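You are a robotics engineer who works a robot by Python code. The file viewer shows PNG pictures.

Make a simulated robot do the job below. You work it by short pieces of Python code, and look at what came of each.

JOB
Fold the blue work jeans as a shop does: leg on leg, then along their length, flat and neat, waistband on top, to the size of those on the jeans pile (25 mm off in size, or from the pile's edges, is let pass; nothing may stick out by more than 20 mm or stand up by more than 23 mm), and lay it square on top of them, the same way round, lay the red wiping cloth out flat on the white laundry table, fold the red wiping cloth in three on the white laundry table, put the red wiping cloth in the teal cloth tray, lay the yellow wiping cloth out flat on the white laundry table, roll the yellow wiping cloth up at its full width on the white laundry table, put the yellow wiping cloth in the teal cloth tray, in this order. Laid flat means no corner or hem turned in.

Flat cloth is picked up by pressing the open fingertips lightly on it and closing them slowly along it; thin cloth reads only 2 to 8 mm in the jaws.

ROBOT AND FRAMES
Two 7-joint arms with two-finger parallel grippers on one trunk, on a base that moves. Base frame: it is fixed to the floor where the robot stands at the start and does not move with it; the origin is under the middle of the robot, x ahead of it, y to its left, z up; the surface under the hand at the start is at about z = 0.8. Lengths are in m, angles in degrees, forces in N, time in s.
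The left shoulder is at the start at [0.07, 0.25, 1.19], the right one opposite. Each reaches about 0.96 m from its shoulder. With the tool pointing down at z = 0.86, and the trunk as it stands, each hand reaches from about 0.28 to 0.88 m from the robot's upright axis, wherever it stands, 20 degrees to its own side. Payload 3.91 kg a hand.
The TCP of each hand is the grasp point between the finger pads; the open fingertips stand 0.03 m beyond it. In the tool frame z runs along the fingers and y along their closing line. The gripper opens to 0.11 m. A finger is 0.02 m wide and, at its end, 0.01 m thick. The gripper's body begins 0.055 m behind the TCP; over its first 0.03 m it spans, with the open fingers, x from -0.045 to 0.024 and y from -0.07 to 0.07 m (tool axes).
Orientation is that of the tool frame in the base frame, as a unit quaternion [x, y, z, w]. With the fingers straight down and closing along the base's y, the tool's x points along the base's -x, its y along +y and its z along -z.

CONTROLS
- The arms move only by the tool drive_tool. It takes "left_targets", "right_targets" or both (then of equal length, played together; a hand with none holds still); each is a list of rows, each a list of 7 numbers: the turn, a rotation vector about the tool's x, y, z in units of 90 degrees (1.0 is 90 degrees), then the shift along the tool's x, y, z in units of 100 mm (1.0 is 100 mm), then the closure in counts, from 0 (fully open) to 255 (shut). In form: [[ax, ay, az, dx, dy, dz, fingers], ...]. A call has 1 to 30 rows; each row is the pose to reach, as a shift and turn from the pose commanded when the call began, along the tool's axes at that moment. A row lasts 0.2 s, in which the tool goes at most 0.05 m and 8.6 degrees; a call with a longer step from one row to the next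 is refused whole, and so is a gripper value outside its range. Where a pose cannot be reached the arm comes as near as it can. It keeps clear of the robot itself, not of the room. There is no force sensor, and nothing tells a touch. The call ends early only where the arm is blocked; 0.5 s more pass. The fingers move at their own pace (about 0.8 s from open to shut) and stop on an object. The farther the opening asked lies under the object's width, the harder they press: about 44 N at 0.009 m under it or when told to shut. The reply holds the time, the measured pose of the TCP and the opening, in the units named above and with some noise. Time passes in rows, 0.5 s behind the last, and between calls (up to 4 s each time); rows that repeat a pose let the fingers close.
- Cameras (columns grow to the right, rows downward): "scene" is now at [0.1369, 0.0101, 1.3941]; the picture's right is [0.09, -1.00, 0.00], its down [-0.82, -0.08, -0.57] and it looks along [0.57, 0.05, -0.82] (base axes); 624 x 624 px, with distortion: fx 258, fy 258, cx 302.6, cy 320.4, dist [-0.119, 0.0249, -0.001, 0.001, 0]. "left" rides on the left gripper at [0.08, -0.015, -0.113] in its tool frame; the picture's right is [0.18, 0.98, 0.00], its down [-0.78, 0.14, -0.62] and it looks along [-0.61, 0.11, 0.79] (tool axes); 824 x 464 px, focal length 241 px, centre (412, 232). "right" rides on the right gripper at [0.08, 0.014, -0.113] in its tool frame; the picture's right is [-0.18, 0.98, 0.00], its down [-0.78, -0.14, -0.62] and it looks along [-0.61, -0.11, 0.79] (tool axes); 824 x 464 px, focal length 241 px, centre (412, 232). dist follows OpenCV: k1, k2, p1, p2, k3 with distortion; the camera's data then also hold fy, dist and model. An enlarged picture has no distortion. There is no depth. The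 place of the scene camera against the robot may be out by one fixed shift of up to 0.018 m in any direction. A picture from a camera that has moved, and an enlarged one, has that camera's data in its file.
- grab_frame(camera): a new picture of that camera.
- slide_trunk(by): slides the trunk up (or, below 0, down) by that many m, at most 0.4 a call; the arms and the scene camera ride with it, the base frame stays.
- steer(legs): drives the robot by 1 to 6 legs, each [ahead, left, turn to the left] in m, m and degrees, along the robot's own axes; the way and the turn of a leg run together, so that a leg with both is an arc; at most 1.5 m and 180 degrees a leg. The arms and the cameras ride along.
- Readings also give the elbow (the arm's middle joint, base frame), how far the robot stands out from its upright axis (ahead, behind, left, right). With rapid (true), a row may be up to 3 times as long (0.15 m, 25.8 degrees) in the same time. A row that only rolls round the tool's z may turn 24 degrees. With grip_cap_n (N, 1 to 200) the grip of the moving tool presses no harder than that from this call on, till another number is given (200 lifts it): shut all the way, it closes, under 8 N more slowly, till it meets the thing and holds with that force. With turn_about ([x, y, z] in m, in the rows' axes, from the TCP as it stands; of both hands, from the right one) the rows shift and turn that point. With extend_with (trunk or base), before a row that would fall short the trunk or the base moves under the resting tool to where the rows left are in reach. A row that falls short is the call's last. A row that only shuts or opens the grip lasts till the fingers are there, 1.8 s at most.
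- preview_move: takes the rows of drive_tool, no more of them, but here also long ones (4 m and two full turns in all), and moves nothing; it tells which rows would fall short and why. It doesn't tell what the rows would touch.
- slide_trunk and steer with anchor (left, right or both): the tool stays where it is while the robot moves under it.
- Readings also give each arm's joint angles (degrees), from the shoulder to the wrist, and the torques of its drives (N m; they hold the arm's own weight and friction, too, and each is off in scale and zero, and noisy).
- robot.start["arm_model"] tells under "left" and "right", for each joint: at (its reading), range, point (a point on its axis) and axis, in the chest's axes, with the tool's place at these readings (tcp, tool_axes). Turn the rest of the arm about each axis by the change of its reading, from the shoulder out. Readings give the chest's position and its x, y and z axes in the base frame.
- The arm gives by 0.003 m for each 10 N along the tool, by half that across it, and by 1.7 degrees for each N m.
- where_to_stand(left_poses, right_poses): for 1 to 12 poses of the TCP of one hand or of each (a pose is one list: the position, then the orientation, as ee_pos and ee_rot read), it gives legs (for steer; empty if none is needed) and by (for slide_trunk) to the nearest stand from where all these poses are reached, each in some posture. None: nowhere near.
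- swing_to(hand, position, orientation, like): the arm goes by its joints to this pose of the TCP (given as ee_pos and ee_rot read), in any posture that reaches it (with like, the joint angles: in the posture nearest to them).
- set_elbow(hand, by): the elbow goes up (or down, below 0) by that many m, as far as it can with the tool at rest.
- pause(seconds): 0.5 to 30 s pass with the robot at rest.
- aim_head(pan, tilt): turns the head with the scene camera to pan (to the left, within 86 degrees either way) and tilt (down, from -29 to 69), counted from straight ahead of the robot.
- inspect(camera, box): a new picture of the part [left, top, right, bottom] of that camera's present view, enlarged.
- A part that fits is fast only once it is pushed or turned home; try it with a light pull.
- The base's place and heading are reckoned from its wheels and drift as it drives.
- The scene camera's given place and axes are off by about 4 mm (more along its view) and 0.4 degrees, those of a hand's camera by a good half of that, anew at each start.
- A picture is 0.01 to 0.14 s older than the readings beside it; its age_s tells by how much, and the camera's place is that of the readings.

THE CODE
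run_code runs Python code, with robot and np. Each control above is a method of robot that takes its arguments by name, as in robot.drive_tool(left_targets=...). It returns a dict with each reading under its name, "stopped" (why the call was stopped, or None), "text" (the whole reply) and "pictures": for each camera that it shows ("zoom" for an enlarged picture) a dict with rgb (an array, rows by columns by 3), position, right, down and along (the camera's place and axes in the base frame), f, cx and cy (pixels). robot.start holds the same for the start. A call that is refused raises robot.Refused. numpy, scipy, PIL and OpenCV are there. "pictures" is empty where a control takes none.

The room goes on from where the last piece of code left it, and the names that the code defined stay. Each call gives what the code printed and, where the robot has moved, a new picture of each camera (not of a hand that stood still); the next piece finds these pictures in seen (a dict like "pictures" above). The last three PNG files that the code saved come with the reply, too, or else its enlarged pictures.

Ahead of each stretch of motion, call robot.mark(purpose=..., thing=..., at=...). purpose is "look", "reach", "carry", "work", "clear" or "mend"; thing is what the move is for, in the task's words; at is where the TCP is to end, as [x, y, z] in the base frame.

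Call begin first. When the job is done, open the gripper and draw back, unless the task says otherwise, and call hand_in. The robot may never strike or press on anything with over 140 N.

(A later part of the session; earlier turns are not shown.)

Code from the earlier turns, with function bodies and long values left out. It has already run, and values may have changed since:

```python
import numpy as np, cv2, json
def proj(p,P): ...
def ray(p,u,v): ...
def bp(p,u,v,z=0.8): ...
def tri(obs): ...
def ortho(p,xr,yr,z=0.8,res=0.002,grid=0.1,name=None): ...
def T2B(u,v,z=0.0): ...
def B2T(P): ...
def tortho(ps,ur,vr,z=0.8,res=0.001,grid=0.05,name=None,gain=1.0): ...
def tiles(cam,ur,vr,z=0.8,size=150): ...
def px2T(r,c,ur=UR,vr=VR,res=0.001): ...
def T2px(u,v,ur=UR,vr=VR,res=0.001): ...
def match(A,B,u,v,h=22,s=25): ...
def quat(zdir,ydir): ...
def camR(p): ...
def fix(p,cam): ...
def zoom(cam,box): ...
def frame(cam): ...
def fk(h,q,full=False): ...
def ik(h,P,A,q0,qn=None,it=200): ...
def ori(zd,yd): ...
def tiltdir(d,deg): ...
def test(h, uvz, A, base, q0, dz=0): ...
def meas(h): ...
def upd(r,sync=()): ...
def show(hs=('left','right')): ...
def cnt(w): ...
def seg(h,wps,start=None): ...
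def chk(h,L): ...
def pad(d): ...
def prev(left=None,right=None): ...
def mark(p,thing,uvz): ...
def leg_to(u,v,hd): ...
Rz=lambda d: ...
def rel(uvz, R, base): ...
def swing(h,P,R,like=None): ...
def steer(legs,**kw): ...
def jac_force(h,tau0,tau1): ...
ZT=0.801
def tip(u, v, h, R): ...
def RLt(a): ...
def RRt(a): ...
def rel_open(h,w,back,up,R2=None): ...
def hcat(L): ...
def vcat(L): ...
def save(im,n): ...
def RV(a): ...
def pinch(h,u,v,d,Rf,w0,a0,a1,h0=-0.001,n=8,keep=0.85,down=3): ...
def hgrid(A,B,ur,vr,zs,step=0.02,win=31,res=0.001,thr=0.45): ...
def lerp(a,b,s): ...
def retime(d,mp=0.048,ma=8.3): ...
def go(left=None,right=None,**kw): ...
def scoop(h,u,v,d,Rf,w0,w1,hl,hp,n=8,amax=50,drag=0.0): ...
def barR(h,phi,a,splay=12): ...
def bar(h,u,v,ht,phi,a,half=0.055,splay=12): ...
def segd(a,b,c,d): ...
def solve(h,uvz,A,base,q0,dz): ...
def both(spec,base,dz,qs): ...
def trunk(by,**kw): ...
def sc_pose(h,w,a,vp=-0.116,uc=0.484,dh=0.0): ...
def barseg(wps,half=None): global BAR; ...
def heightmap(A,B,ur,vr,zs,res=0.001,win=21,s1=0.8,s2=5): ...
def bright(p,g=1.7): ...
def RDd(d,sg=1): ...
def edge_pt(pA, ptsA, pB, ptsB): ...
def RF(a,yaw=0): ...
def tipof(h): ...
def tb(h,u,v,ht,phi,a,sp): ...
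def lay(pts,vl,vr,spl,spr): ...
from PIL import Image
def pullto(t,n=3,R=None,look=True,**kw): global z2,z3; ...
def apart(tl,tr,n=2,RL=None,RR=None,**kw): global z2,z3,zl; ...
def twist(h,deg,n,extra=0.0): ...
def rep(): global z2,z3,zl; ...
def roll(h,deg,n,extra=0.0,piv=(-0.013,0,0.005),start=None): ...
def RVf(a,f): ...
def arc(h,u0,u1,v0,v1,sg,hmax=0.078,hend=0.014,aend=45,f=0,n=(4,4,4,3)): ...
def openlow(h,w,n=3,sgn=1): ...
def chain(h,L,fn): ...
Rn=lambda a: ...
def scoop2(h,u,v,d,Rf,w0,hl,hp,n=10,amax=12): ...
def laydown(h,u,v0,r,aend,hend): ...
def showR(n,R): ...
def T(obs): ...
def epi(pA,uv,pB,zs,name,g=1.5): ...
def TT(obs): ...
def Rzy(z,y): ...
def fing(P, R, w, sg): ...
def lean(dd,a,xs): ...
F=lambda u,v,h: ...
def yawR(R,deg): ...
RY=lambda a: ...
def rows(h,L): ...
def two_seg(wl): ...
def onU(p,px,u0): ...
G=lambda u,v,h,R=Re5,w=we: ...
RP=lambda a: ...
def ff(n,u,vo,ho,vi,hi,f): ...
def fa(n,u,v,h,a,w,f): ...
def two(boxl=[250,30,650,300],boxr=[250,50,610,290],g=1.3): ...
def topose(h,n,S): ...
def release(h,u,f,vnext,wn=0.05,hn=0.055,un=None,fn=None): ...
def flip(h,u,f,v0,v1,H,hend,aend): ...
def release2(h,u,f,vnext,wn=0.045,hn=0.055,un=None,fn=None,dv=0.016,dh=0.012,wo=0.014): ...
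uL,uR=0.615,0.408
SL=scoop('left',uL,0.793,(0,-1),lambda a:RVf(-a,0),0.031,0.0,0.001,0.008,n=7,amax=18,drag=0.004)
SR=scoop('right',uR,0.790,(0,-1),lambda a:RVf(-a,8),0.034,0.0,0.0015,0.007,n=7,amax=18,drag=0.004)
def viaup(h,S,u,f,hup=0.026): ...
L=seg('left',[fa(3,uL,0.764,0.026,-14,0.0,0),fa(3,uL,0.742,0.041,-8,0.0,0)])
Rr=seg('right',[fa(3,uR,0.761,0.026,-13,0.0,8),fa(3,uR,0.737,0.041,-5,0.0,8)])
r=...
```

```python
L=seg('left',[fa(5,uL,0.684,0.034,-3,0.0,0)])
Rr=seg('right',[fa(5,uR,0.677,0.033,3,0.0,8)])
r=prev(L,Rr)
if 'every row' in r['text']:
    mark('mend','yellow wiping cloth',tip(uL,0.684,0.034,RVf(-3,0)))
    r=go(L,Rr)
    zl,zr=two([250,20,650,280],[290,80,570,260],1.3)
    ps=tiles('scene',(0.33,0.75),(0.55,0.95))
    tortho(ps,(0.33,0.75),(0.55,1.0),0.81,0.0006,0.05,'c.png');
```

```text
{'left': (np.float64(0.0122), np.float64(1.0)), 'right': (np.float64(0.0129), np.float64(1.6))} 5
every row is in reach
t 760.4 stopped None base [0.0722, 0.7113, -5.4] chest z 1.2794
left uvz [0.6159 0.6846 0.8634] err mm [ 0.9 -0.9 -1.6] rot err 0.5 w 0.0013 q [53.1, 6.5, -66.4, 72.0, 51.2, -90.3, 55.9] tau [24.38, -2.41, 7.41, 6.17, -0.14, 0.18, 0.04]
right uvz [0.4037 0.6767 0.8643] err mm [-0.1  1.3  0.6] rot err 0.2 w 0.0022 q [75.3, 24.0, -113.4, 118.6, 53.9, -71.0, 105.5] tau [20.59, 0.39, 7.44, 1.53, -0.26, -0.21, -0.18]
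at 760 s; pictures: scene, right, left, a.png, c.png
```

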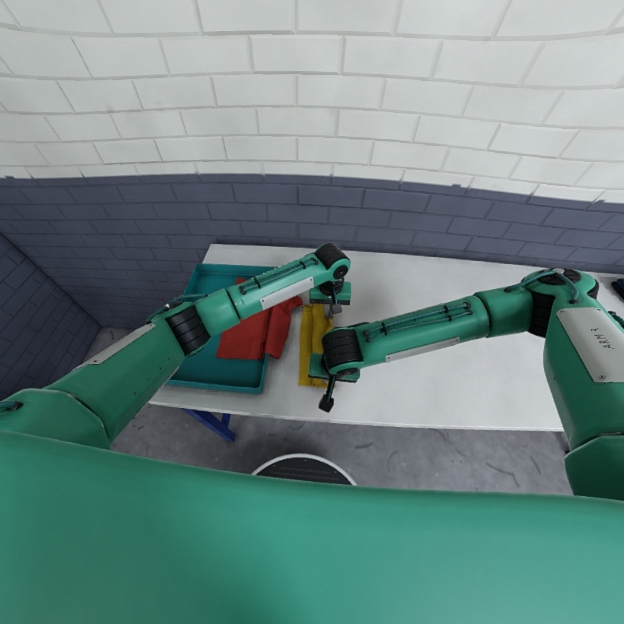

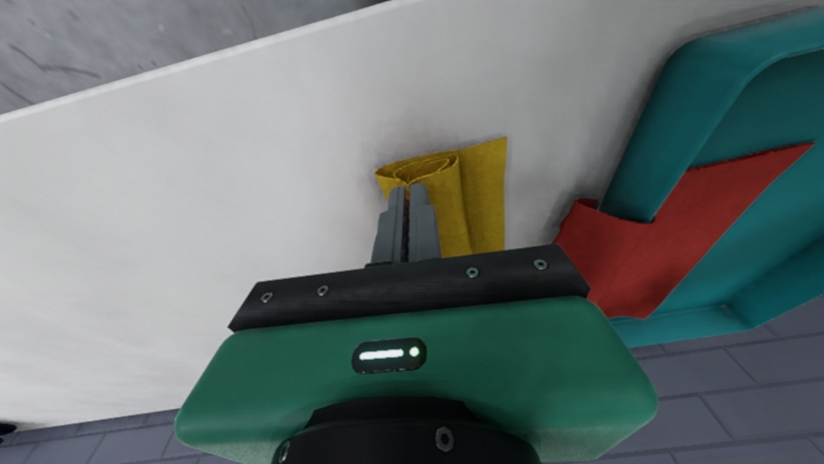

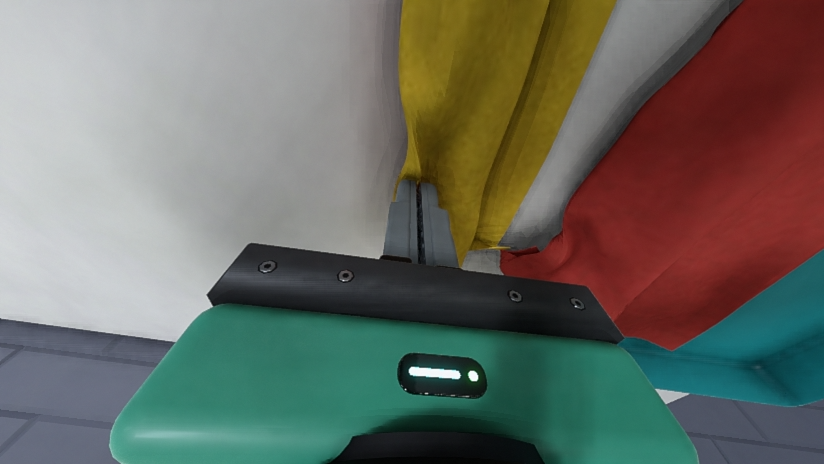

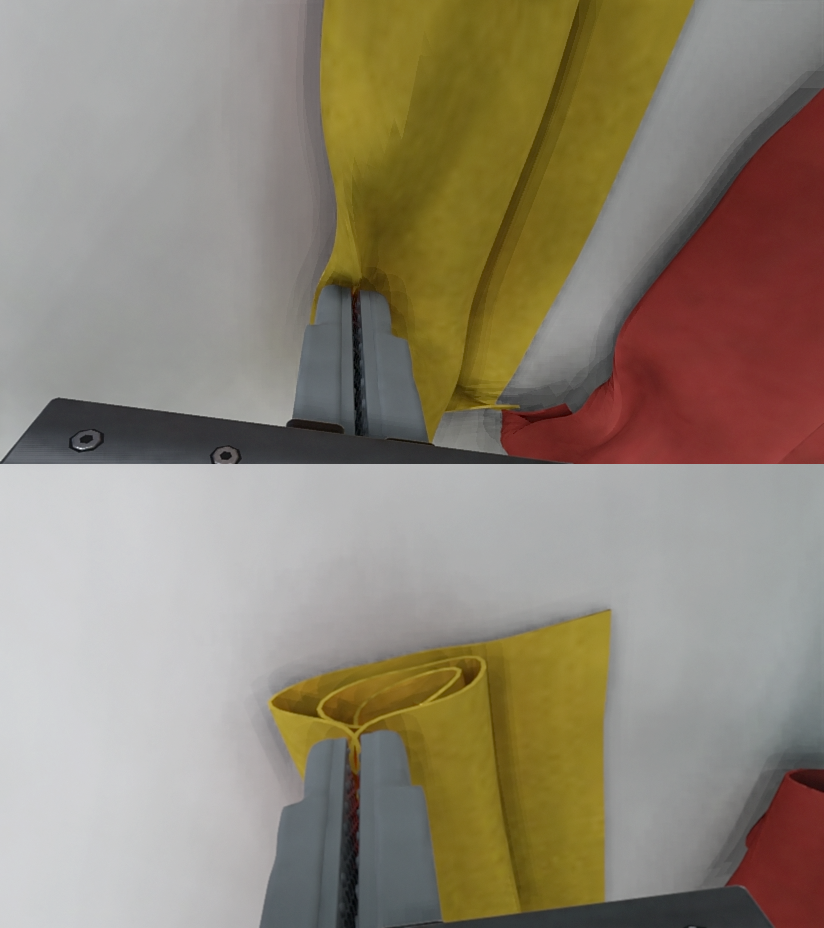

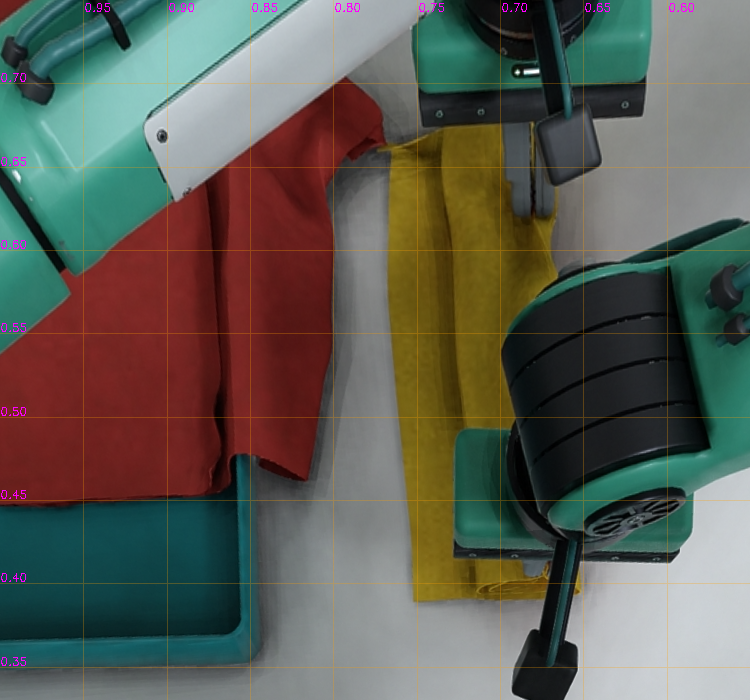

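```python
def pinpush(h,u0,u,f,vrel,hrel,vp,hp,gap):
    # vp: inner face of the pinning (left) finger
    L=seg(h,[fa(2,u0,vrel,hrel+0.002,0,0.016,f),fa(2,(u0+u)/2,vrel+0.012,0.055,-2,0.016,f),fa(3,u,vp-0.002,0.045,-5,0.004,f),fa(3,u,vp-0.002,hp+0.0005,-5,0.004,f)])
    R=RVf(-5,f)
    for w in np.linspace(0.004,gap,8)[1:]:
        L.append((T2B(*tip(u,vp-w/2,hp+0.0005+0.087*(w-0.004)/2,R)),R,w))
    return L
L=pinpush('left',uL,0.615,0,0.684,0.034,0.754,-0.001,0.049);Rr=pinpush('right',uR,0.43,11,0.677,0.033,0.740,0.0003,0.051)
r=prev(L,Rr)
if 'every row' in r['text']:
    mark('mend','yellow wiping cloth',tuple(B2T(L[-1][0])))
    r=go(L,Rr)
    zl,zr=two([210,20,610,280],[230,60,570,270],1.3)
    ps=tiles('scene',(0.33,0.75),(0.55,0.95))
    tortho(ps,(0.33,0.75),(0.55,1.0),0.81,0.0006,0.05,'c.png');
```

```text
{'left': (np.float64(0.0259), np.float64(1.5)), 'right': (np.float64(0.023), np.float64(2.1))} 17
every row is in reach
t 764.2 stopped None base [0.0722, 0.7114, -5.4] chest z 1.2791
left uvz [0.6164 0.7315 0.8348] err mm [ 1.4 -0.6  2.5] rot err 0.2 w 0.0494 q [50.3, 11.9, -65.6, 73.8, 51.7, -86.8, 52.1] tau [19.97, -1.43, 4.47, 4.58, 0.1, 0.65, 0.11]
right uvz [0.4238 0.7193 0.8338] err mm [-0.5  2.2  0.6] rot err 0.7 w 0.051 q [73.5, 13.1, -114.5, 107.9, 54.1, -76.8, 106.4] tau [19.47, 0.81, 5.87, 1.2, -0.19, -0.6, -0.33]
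at 764 s; pictures: scene, right, left, a.png, c.png
```

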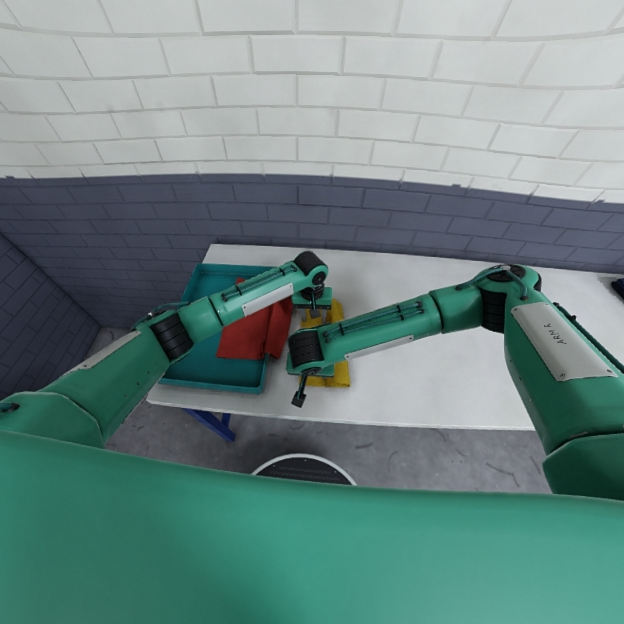

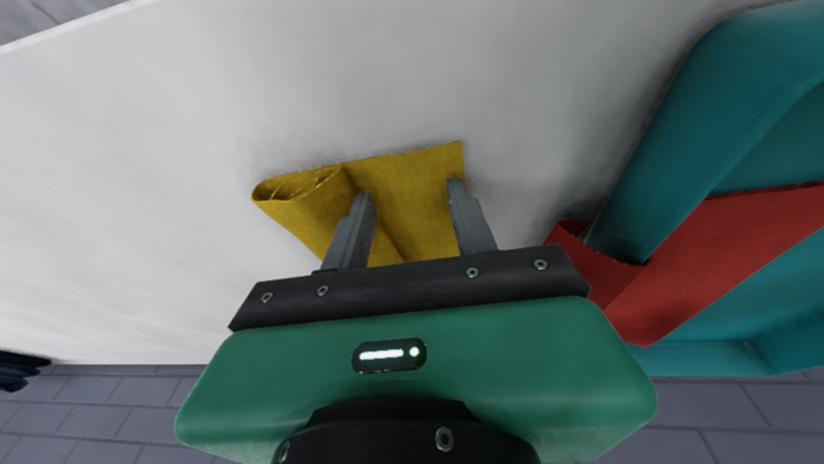

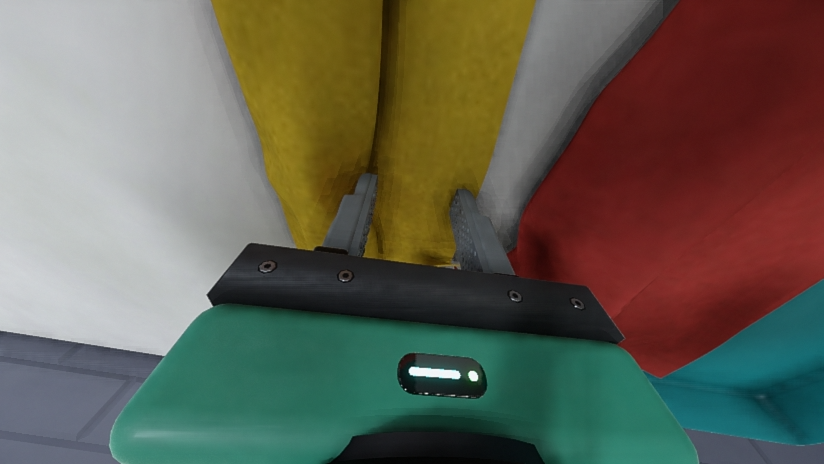

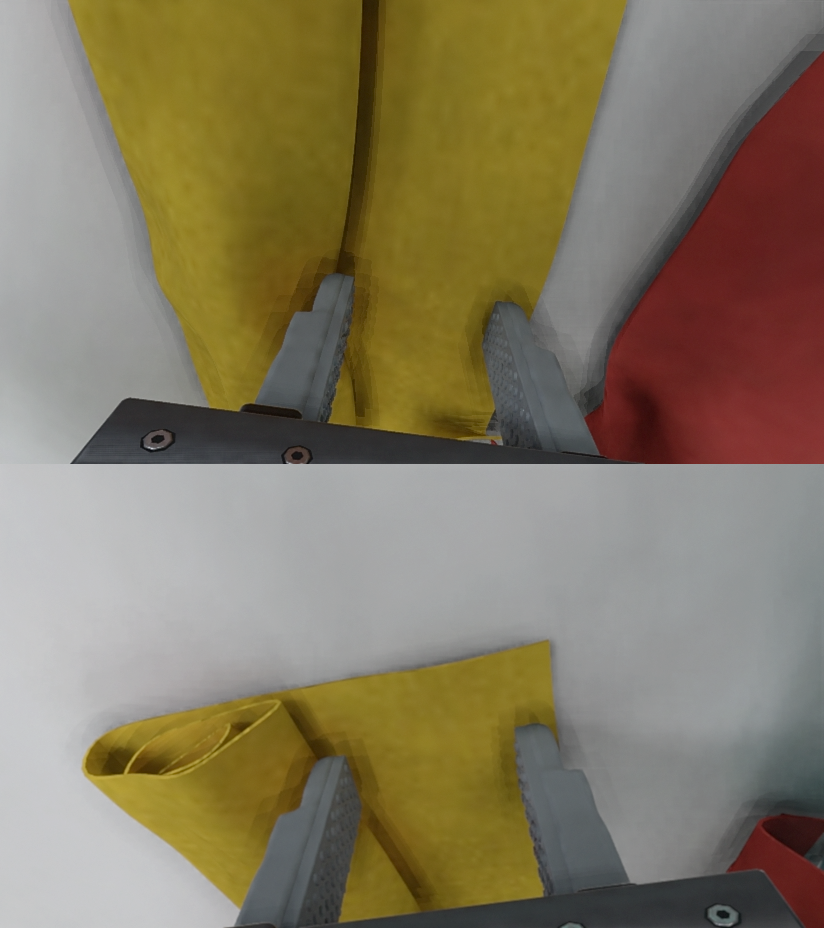

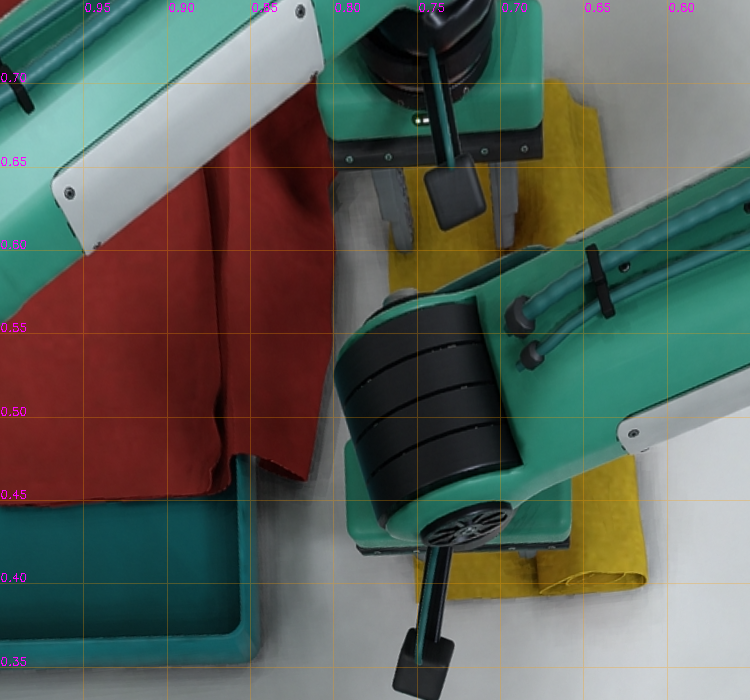

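```python
L=seg('left',[fa(2,0.616,0.735,0.018,-4,0.036,0),fa(2,0.625,0.725,0.05,-2,0.04,0),fa(4,0.652,0.655,0.056,0,0.042,0)])
Rr=seg('right',[fa(2,0.429,0.720,0.018,-4,0.038,11),fa(2,0.425,0.708,0.05,-2,0.04,10),fa(4,0.410,0.626,0.056,0,0.042,8)])
r=prev(L,Rr)
if 'every row' in r['text']:
    mark('reach','yellow wiping cloth',tip(0.652,0.655,0.056,RVf(0,0)))
    r=go(L,Rr)
    zl,zr=two([270,0,650,260],[310,100,550,250],1.3)
    ps=tiles('scene',(0.33,0.75),(0.55,0.95))
    tortho(ps,(0.33,0.75),(0.55,1.0),0.81,0.0006,0.05,'c.png');
```

```text
{'left': (np.float64(0.0254), np.float64(1.0)), 'right': (np.float64(0.0286), np.float64(1.1))} 8
every row is in reach
t 766.5 stopped None base [0.0722, 0.7114, -5.4] chest z 1.2779
left uvz [0.6549 0.6559 0.8854] err mm [ 2.9  0.9 -1.6] rot err 0.2 w 0.0417 q [58.5, -1.3, -66.1, 59.5, 50.7, -92.2, 52.3] tau [26.65, -4.63, 6.28, 5.59, -0.19, 0.2, 0.09]
right uvz [0.4063 0.626  0.8863] err mm [ 0.5 -0.  -0.4] rot err 0.5 w 0.0417 q [79.1, 30.3, -114.5, 124.0, 55.4, -72.9, 103.2] tau [19.29, 2.37, 6.34, 2.03, -0.39, -0.31, -0.22]
at 766 s; pictures: scene, right, left, a.png, c.png
```

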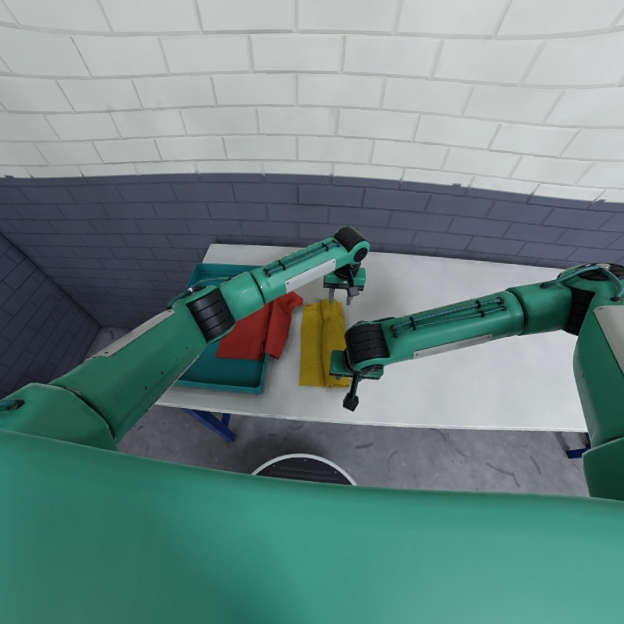

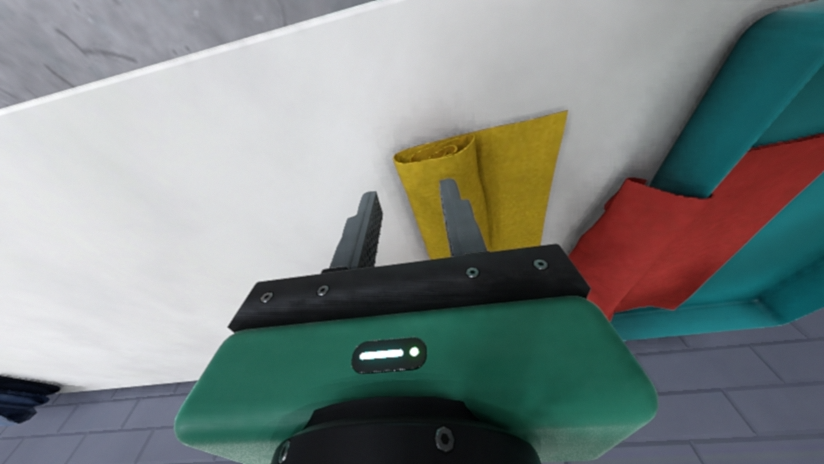

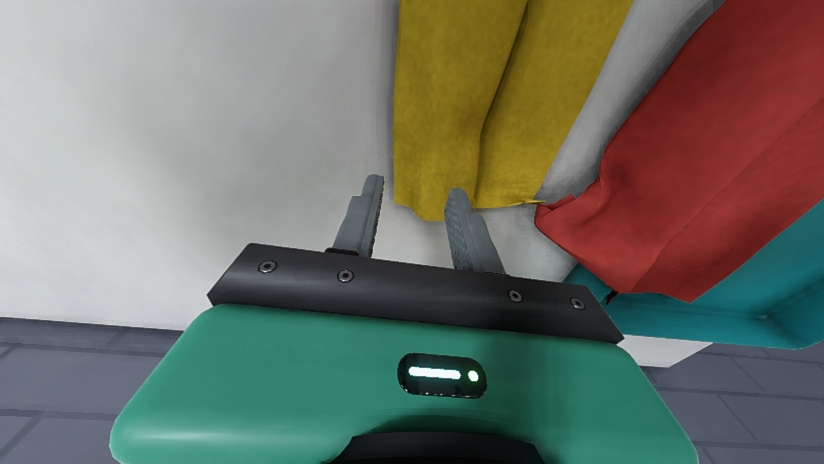

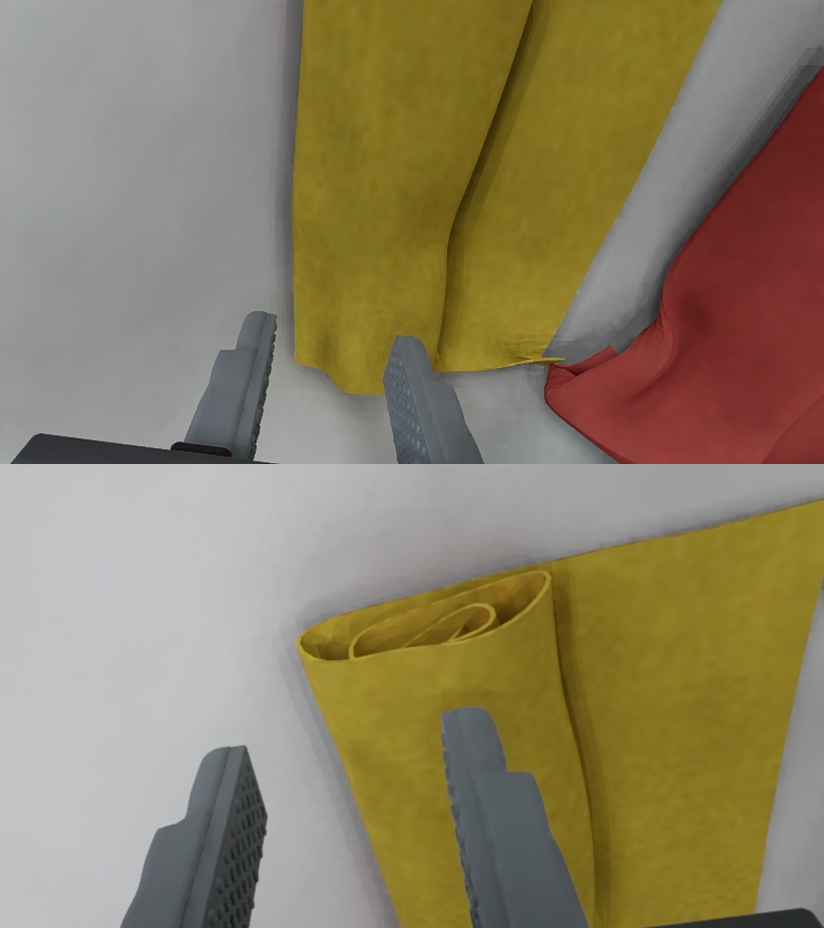

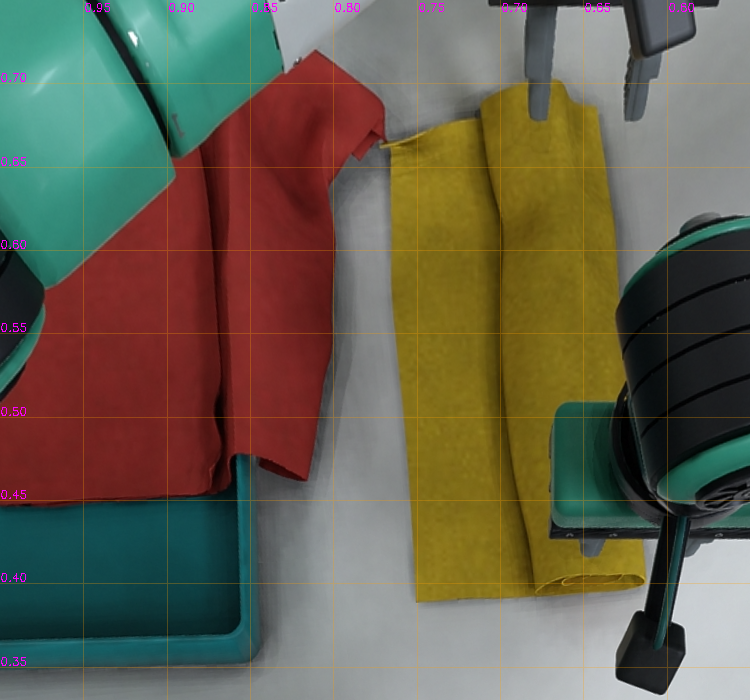

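```python
print('L rear',[np.round(B2T(bp(zl,x,y,ZT+0.01)),3) for x,y in[(295,358),(294,290)]],'front',[np.round(B2T(bp(zl,x,y,ZT+0.02)),3) for x,y in[(438,350),(447,270)]])
print('R rear',[np.round(B2T(bp(zr,x,y-464,ZT+0.012)),3) for x,y in[(298,643),(322,710)]])
uL,uR=0.662,0.416
SL=scoop('left',uL,0.638,(0,1),lambda a:RVf(a,0),0.038,0.0,0.002,0.010,n=7,amax=10,drag=0.016)
SR=scoop('right',uR,0.608,(0,1),lambda a:RVf(a,8),0.038,0.0,0.0025,0.010,n=7,amax=12,drag=0.016)
L=topose('left',4,SL[0])+SL[1:]+[SL[-1]];Rr=topose('right',4,SR[0])+SR[1:]+[SR[-1]]
r=prev(L,Rr)
if 'every row' in r['text']:
    mark('reach','yellow wiping cloth',tuple(B2T(SL[-1][0])))
    r=go(L,Rr,grip_cap_n=30)
    zl,zr=two([290,40,610,260],[310,100,550,250],1.3)
    print(tipof('left'),tipof('right'))
```

```text
L rear [array([0.687, 0.647, 0.811]), array([0.652, 0.641, 0.811])] front [array([0.665, 0.713, 0.821]), array([0.628, 0.704, 0.821])]
R rear [array([0.401, 0.613, 0.813]), array([0.422, 0.615, 0.813])]
{'left': (np.float64(0.0131), np.float64(2.5)), 'right': (np.float64(0.0127), np.float64(2.8))} 12
every row is in reach
t 775.7 stopped None base [0.0722, 0.7113, -5.4] chest z 1.279
left uvz [0.6636 0.651  0.834 ] err mm [ 1.6 -2.9  1.5] rot err 0.5 w 0.0024 q [59.1, -9.3, -71.0, 42.9, 45.5, -89.6, 49.4] tau [22.23, -3.66, 3.32, 3.36, -0.32, 0.12, 0.08]
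right uvz [0.4122 0.6245 0.8332] err mm [0.4 1.4 0.6] rot err 0.1 w 0.0024 q [71.7, 36.1, -115.0, 119.5, 46.6, -57.3, 99.6] tau [16.8, 2.18, 6.16, 2.7, -0.1, -0.03, -0.11]
[0.662      0.65914835 0.803     ] [0.416      0.62925252 0.8035    ]
at 776 s; pictures: scene, right, left, a.png
```

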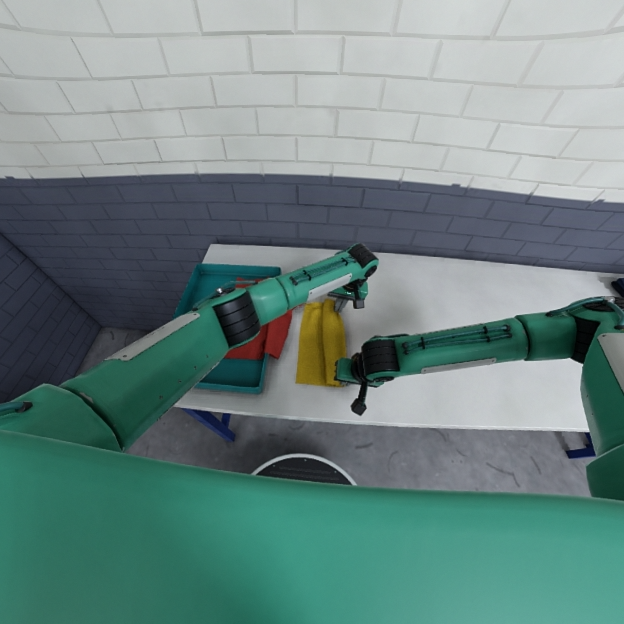

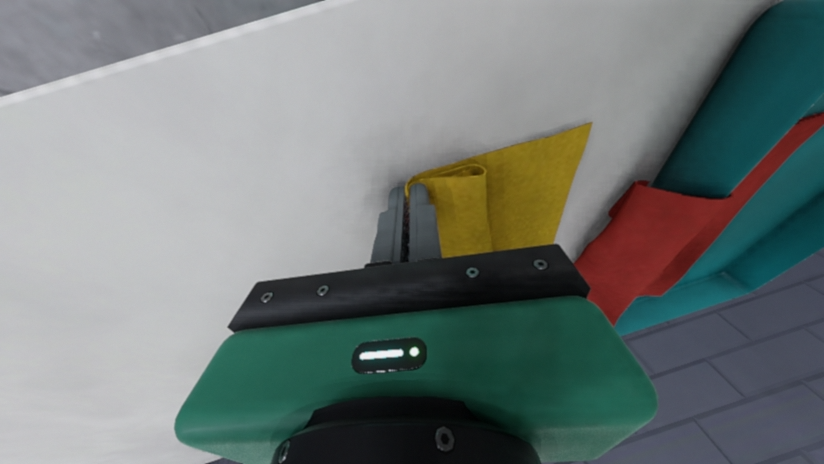

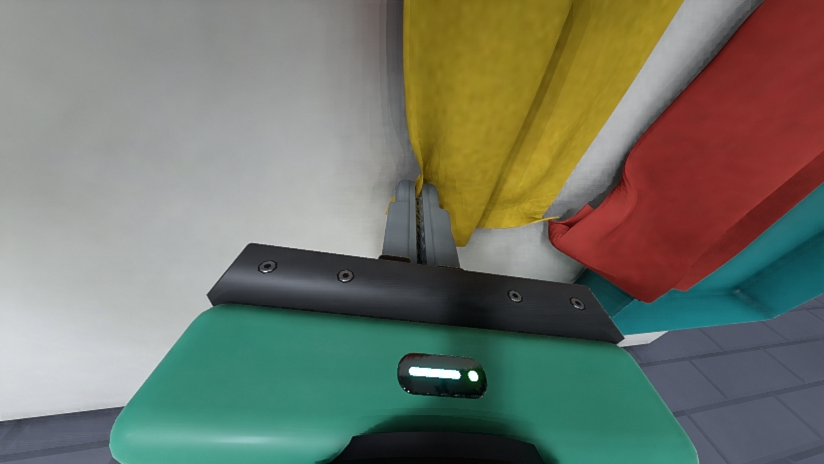

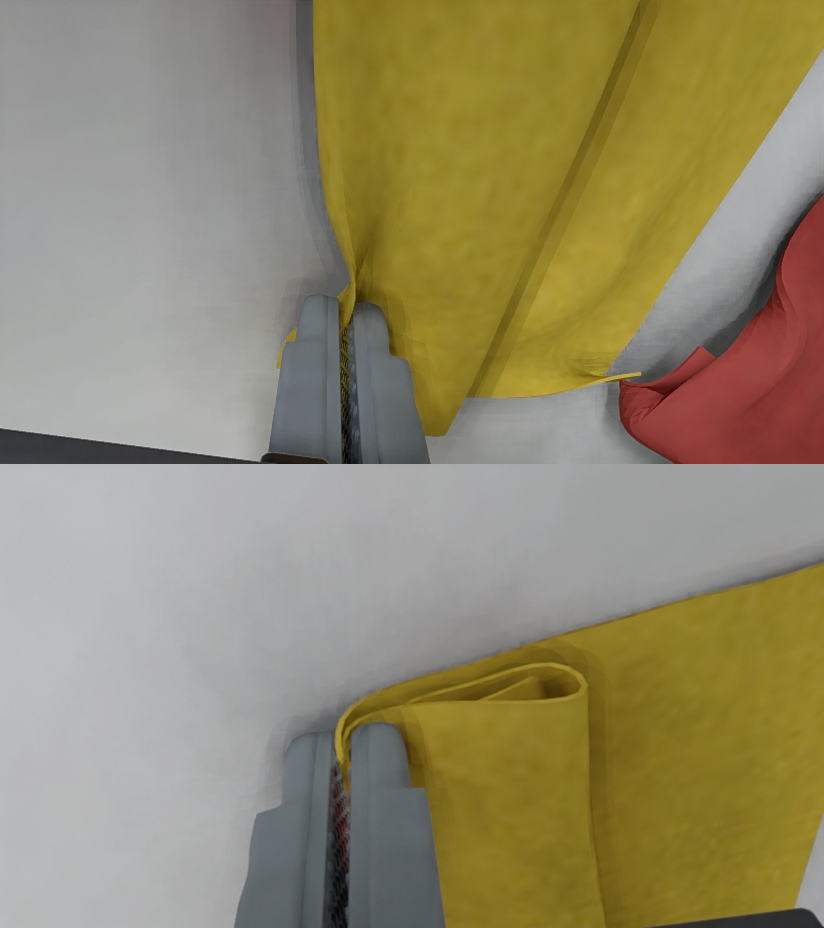

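```python
L=seg('left',[fa(3,uL,0.668,0.034,-2,0.0,0),fa(4,uL,0.712,0.052,-14,0.0,0),fa(3,uL,0.755,0.040,-21,0.0,0),fa(3,uL,0.765,0.024,-22,0.0,0)])
Rr=seg('right',[fa(3,uR,0.640,0.034,-1,0.0,8),fa(4,uR-0.003,0.688,0.053,-15,0.0,8),fa(3,uR-0.005,0.741,0.039,-24,0.0,8),fa(3,uR-0.005,0.752,0.021,-25,0.0,8)])
r=prev(L,Rr)
if 'every row' in r['text']:
    mark('work','yellow wiping cloth',tip(uL,0.765,0.024,RVf(-22,0)))
    r=go(L,Rr)
    zl,zr=two([230,0,670,290],[310,100,550,250],1.3)
    ps=tiles('scene',(0.33,0.75),(0.55,0.95))
    tortho(ps,(0.33,0.75),(0.55,1.0),0.81,0.0006,0.05,'c.png');
```

```text
{'left': (np.float64(0.0188), np.float64(4.0)), 'right': (np.float64(0.0235), np.float64(4.3))} 13
every row is in reach
t 778.9 stopped None base [0.0722, 0.7113, -5.4] chest z 1.2808
left uvz [0.6638 0.7768 0.8519] err mm [ 1.8  0.6 -0.9] rot err 0.3 w 0.0024 q [48.0, 17.0, -54.7, 69.9, 63.5, -78.0, 37.1] tau [25.32, 1.14, 6.73, 5.84, -0.05, 0.39, 0.06]
right uvz [0.4063 0.7676 0.8489] err mm [-0.5  3.  -0. ] rot err 0.2 w 0.0024 q [74.0, -3.8, -115.1, 94.2, 69.5, -94.5, 104.4] tau [20.78, -2.07, 8.32, 1.22, -0.15, -0.55, -0.14]
at 779 s; pictures: scene, right, left, a.png, c.png
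```

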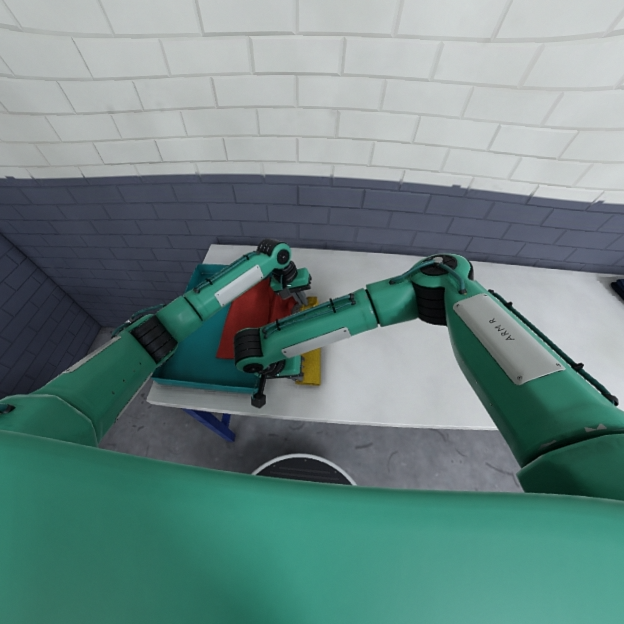

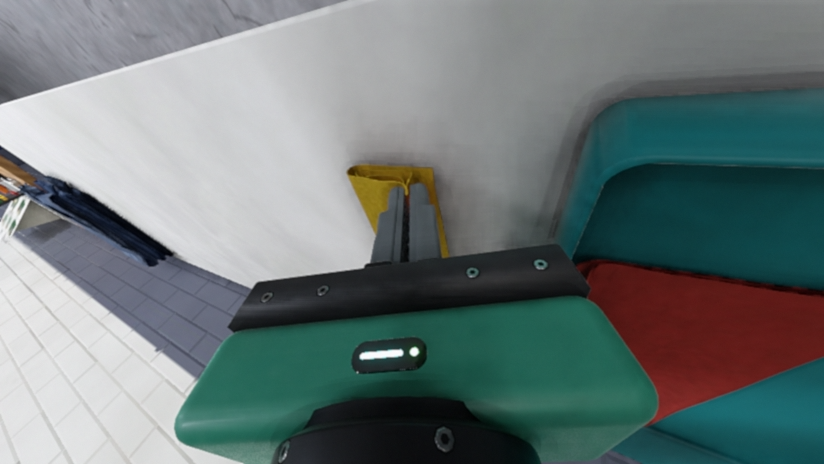

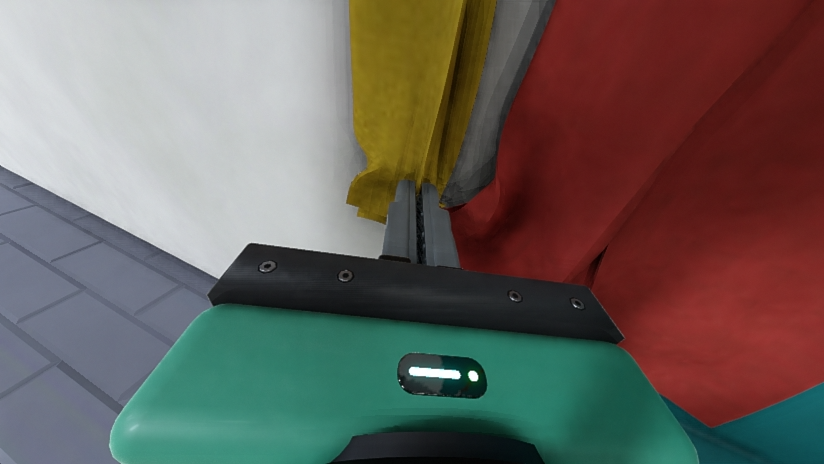

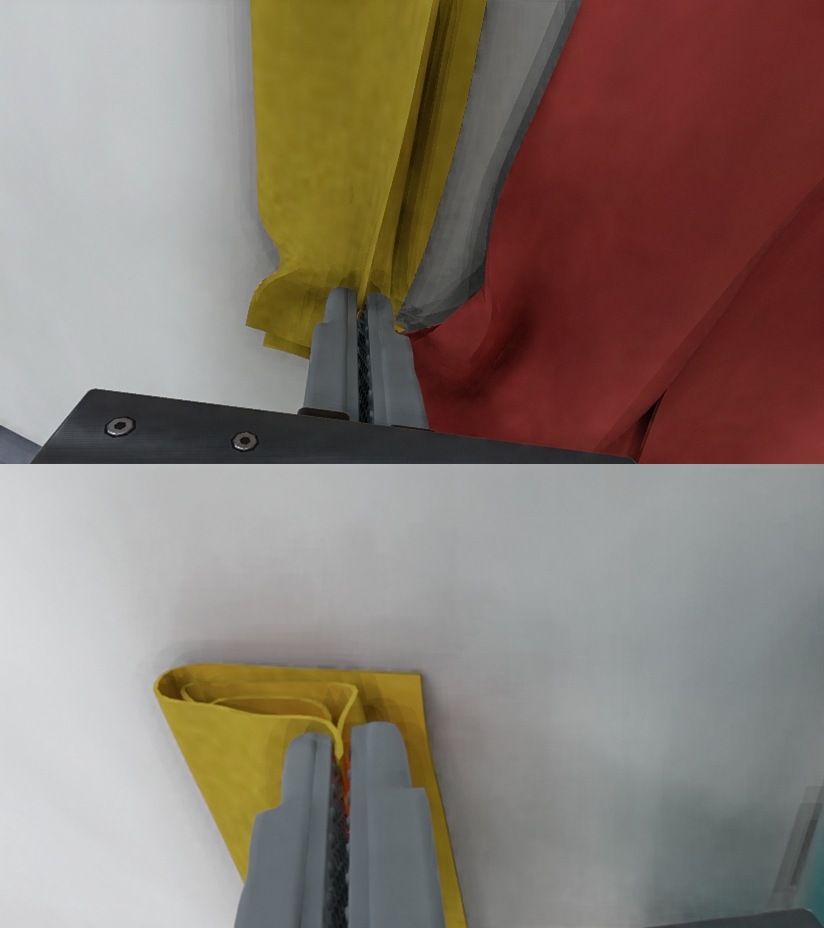

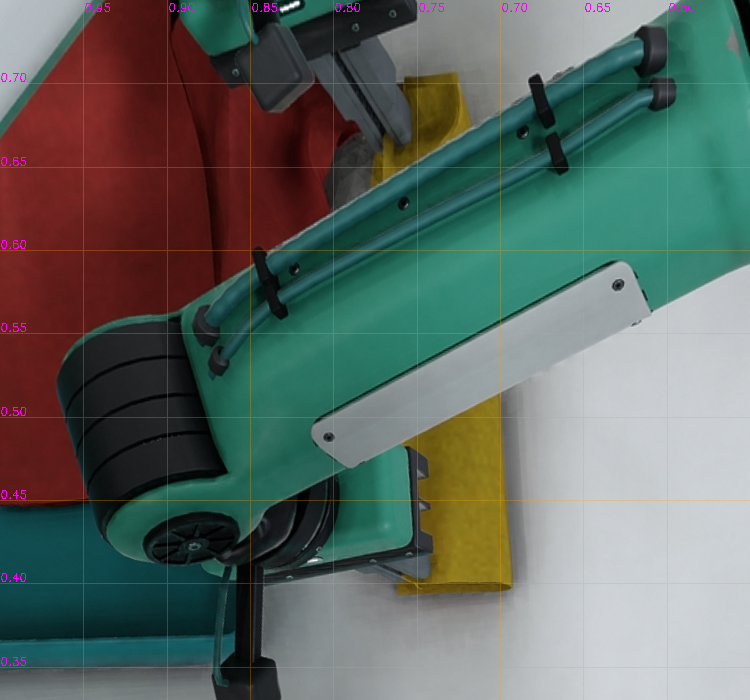

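```python
L=seg('left',[fa(2,uL,0.756,0.026,-18,0.0,0),fa(2,uL,0.757,0.029,-16,0.016,0),fa(3,0.658,0.760,0.058,-10,0.03,0),fa(4,0.625,0.745,0.085,-2,0.085,0)])
Rr=seg('right',[fa(2,0.411,0.741,0.024,-20,0.0,8),fa(2,0.411,0.742,0.027,-18,0.016,8),fa(3,0.414,0.745,0.056,-10,0.03,9),fa(4,0.455,0.730,0.085,0,0.085,12)])
r=prev(L,Rr)
if 'every row' in r['text']:
    mark('clear','yellow wiping cloth',tip(0.625,0.745,0.085,RVf(-2,0)))
    r=go(L,Rr)
    zl,zr=two([270,0,650,260],[290,40,590,260],1.3)
    pl=tiles('left',(0.5,0.72),(0.67,0.84),size=300);pr=tiles('right',(0.36,0.65),(0.67,0.84),size=300)
    a=tortho(pl,(0.36,0.72),(0.66,0.86),0.814,0.00045,0.02,None,1.2)
    b=tortho(pr,(0.36,0.72),(0.66,0.86),0.814,0.00045,0.02,None,1.2)
    Image.fromarray(np.hstack([a,b])).save('b.png')
    zs=zoom('scene',[290,368,326,396]);Image.fromarray(np.array(bright(zs,1.4))).save('c.png')
```

```text
{'left': (np.float64(0.0148), np.float64(2.0)), 'right': (np.float64(0.0173), np.float64(2.7))} 11
every row is in reach
t 781.6 stopped None base [0.0722, 0.7113, -5.4] chest z 1.2795
left uvz [0.6265 0.7465 0.9135] err mm [ 1.5  0.4 -2.5] rot err 0.3 w 0.085 q [55.3, 13.3, -62.7, 79.4, 54.0, -96.8, 54.5] tau [24.59, -1.13, 7.92, 5.38, -0.06, 0.11, 0.03]
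right uvz [0.4498 0.7309 0.9152] err mm [ 1.   0.9 -0.1] rot err 0.2 w 0.085 q [80.1, 15.6, -108.1, 112.6, 60.3, -77.7, 104.3] tau [21.61, 0.99, 8.41, 1.06, -0.5, -0.36, -0.21]
at 782 s; pictures: scene, right, left, a.png, b.png, c.png
```

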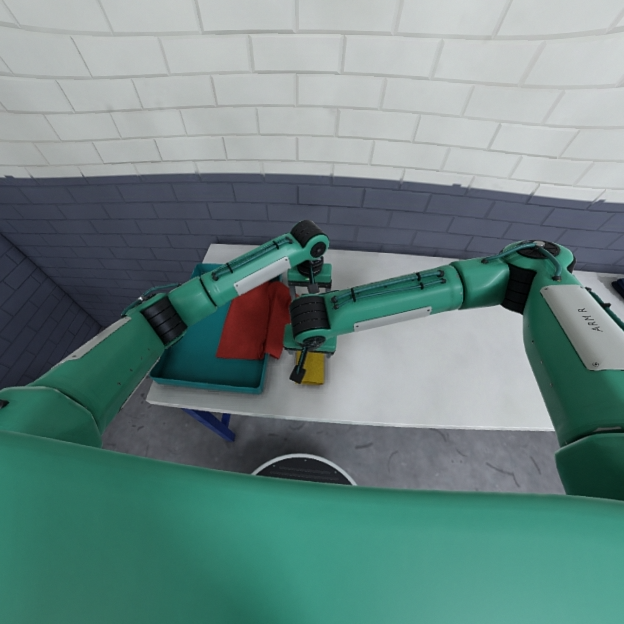

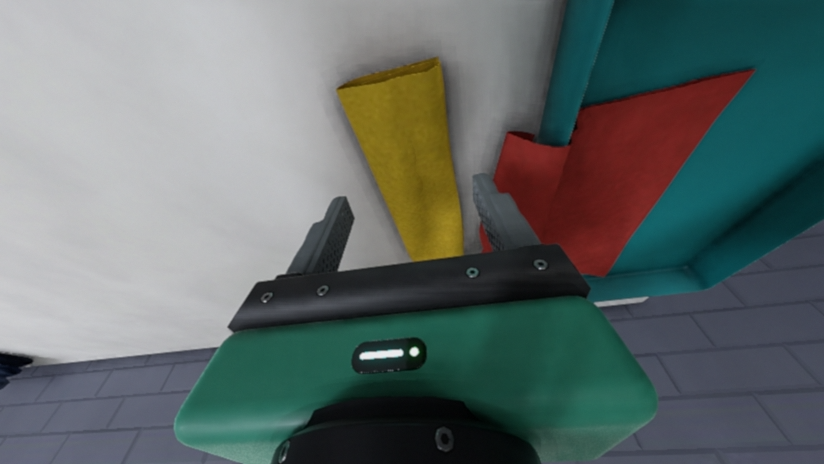

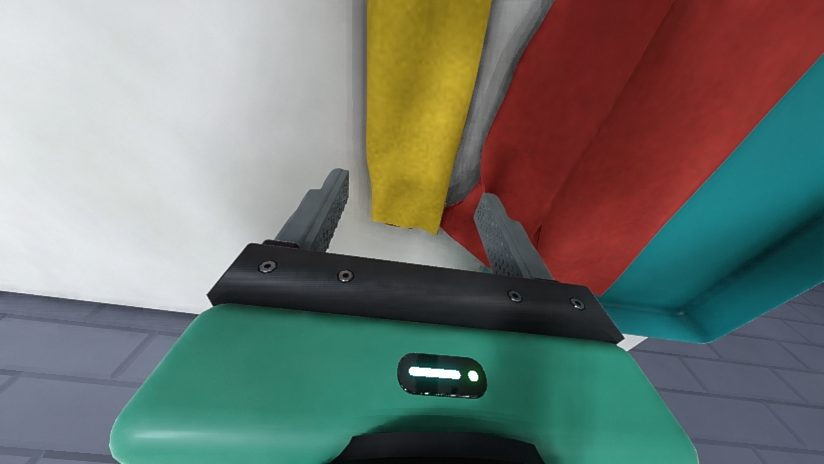

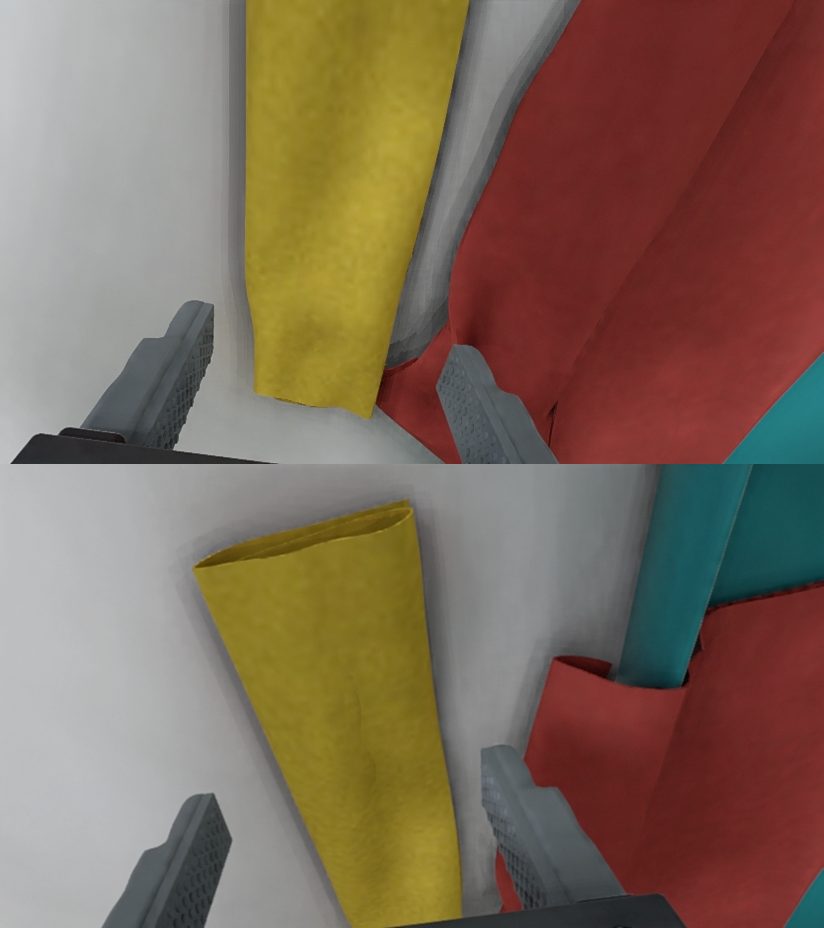

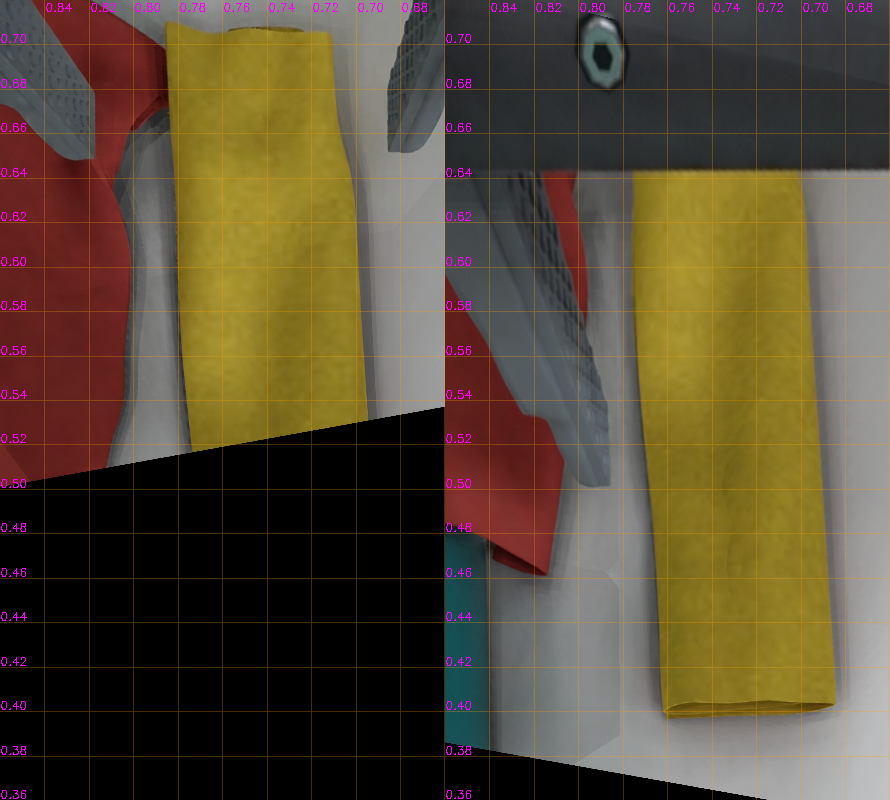

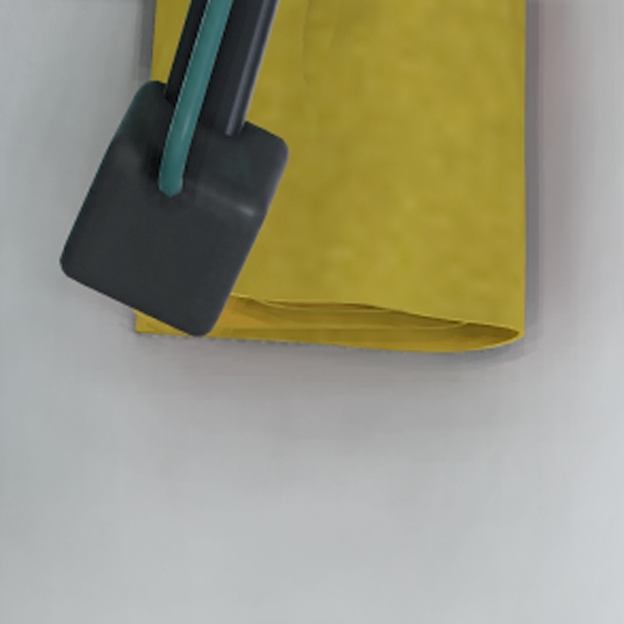

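```python
uL,uR=0.625,0.462
def squeeze(h,u,f,vr,vf,g):
    return seg(h,[ff(4,u,vr-0.004,0.004,vf+0.003,0.004,f),ff(2,u,vr+0.008,0.005,vf+0.001,0.003,f),ff(3,u,vf-g-0.012,0.014,vf,0.003,f),ff(3,u,vf-g,0.019,vf-0.001,0.003,f)])
L=squeeze('left',uL,0,0.699,0.782,0.048);Rr=squeeze('right',uR,15,0.686,0.767,0.048)
r=prev(L,Rr)
if 'every row' in r['text']:
    mark('work','yellow wiping cloth',tuple(B2T(L[-1][0])))
    r=go(L,Rr,grip_cap_n=200)
    zl,zr=two([250,0,650,280],[270,30,590,270],1.3)
    zs=zoom('scene',[290,364,330,394]);Image.fromarray(np.array(bright(zs,1.4))).save('c.png')
```

```text
{'left': (np.float64(0.0318), np.float64(3.0)), 'right': (np.float64(0.0319), np.float64(2.9))} 12
every row is in reach
t 784.5 stopped None base [0.0722, 0.7113, -5.4] chest z 1.2802
left uvz [0.6266 0.768  0.8397] err mm [ 1.6  0.8 -0.7] rot err 0.2 w 0.0491 q [45.8, 18.5, -57.3, 77.0, 59.8, -79.4, 43.4] tau [22.44, 1.56, 6.18, 6.07, -0.15, 0.22, 0.12]
right uvz [0.4522 0.7534 0.8421] err mm [-2.   1.6  2.7] rot err 0.5 w 0.0489 q [75.1, 0.9, -115.5, 95.5, 60.2, -88.8, 102.4] tau [20.04, -3.05, 7.99, 0.14, -0.47, -0.07, -0.05]
at 785 s; pictures: scene, right, left, a.png, c.png
```

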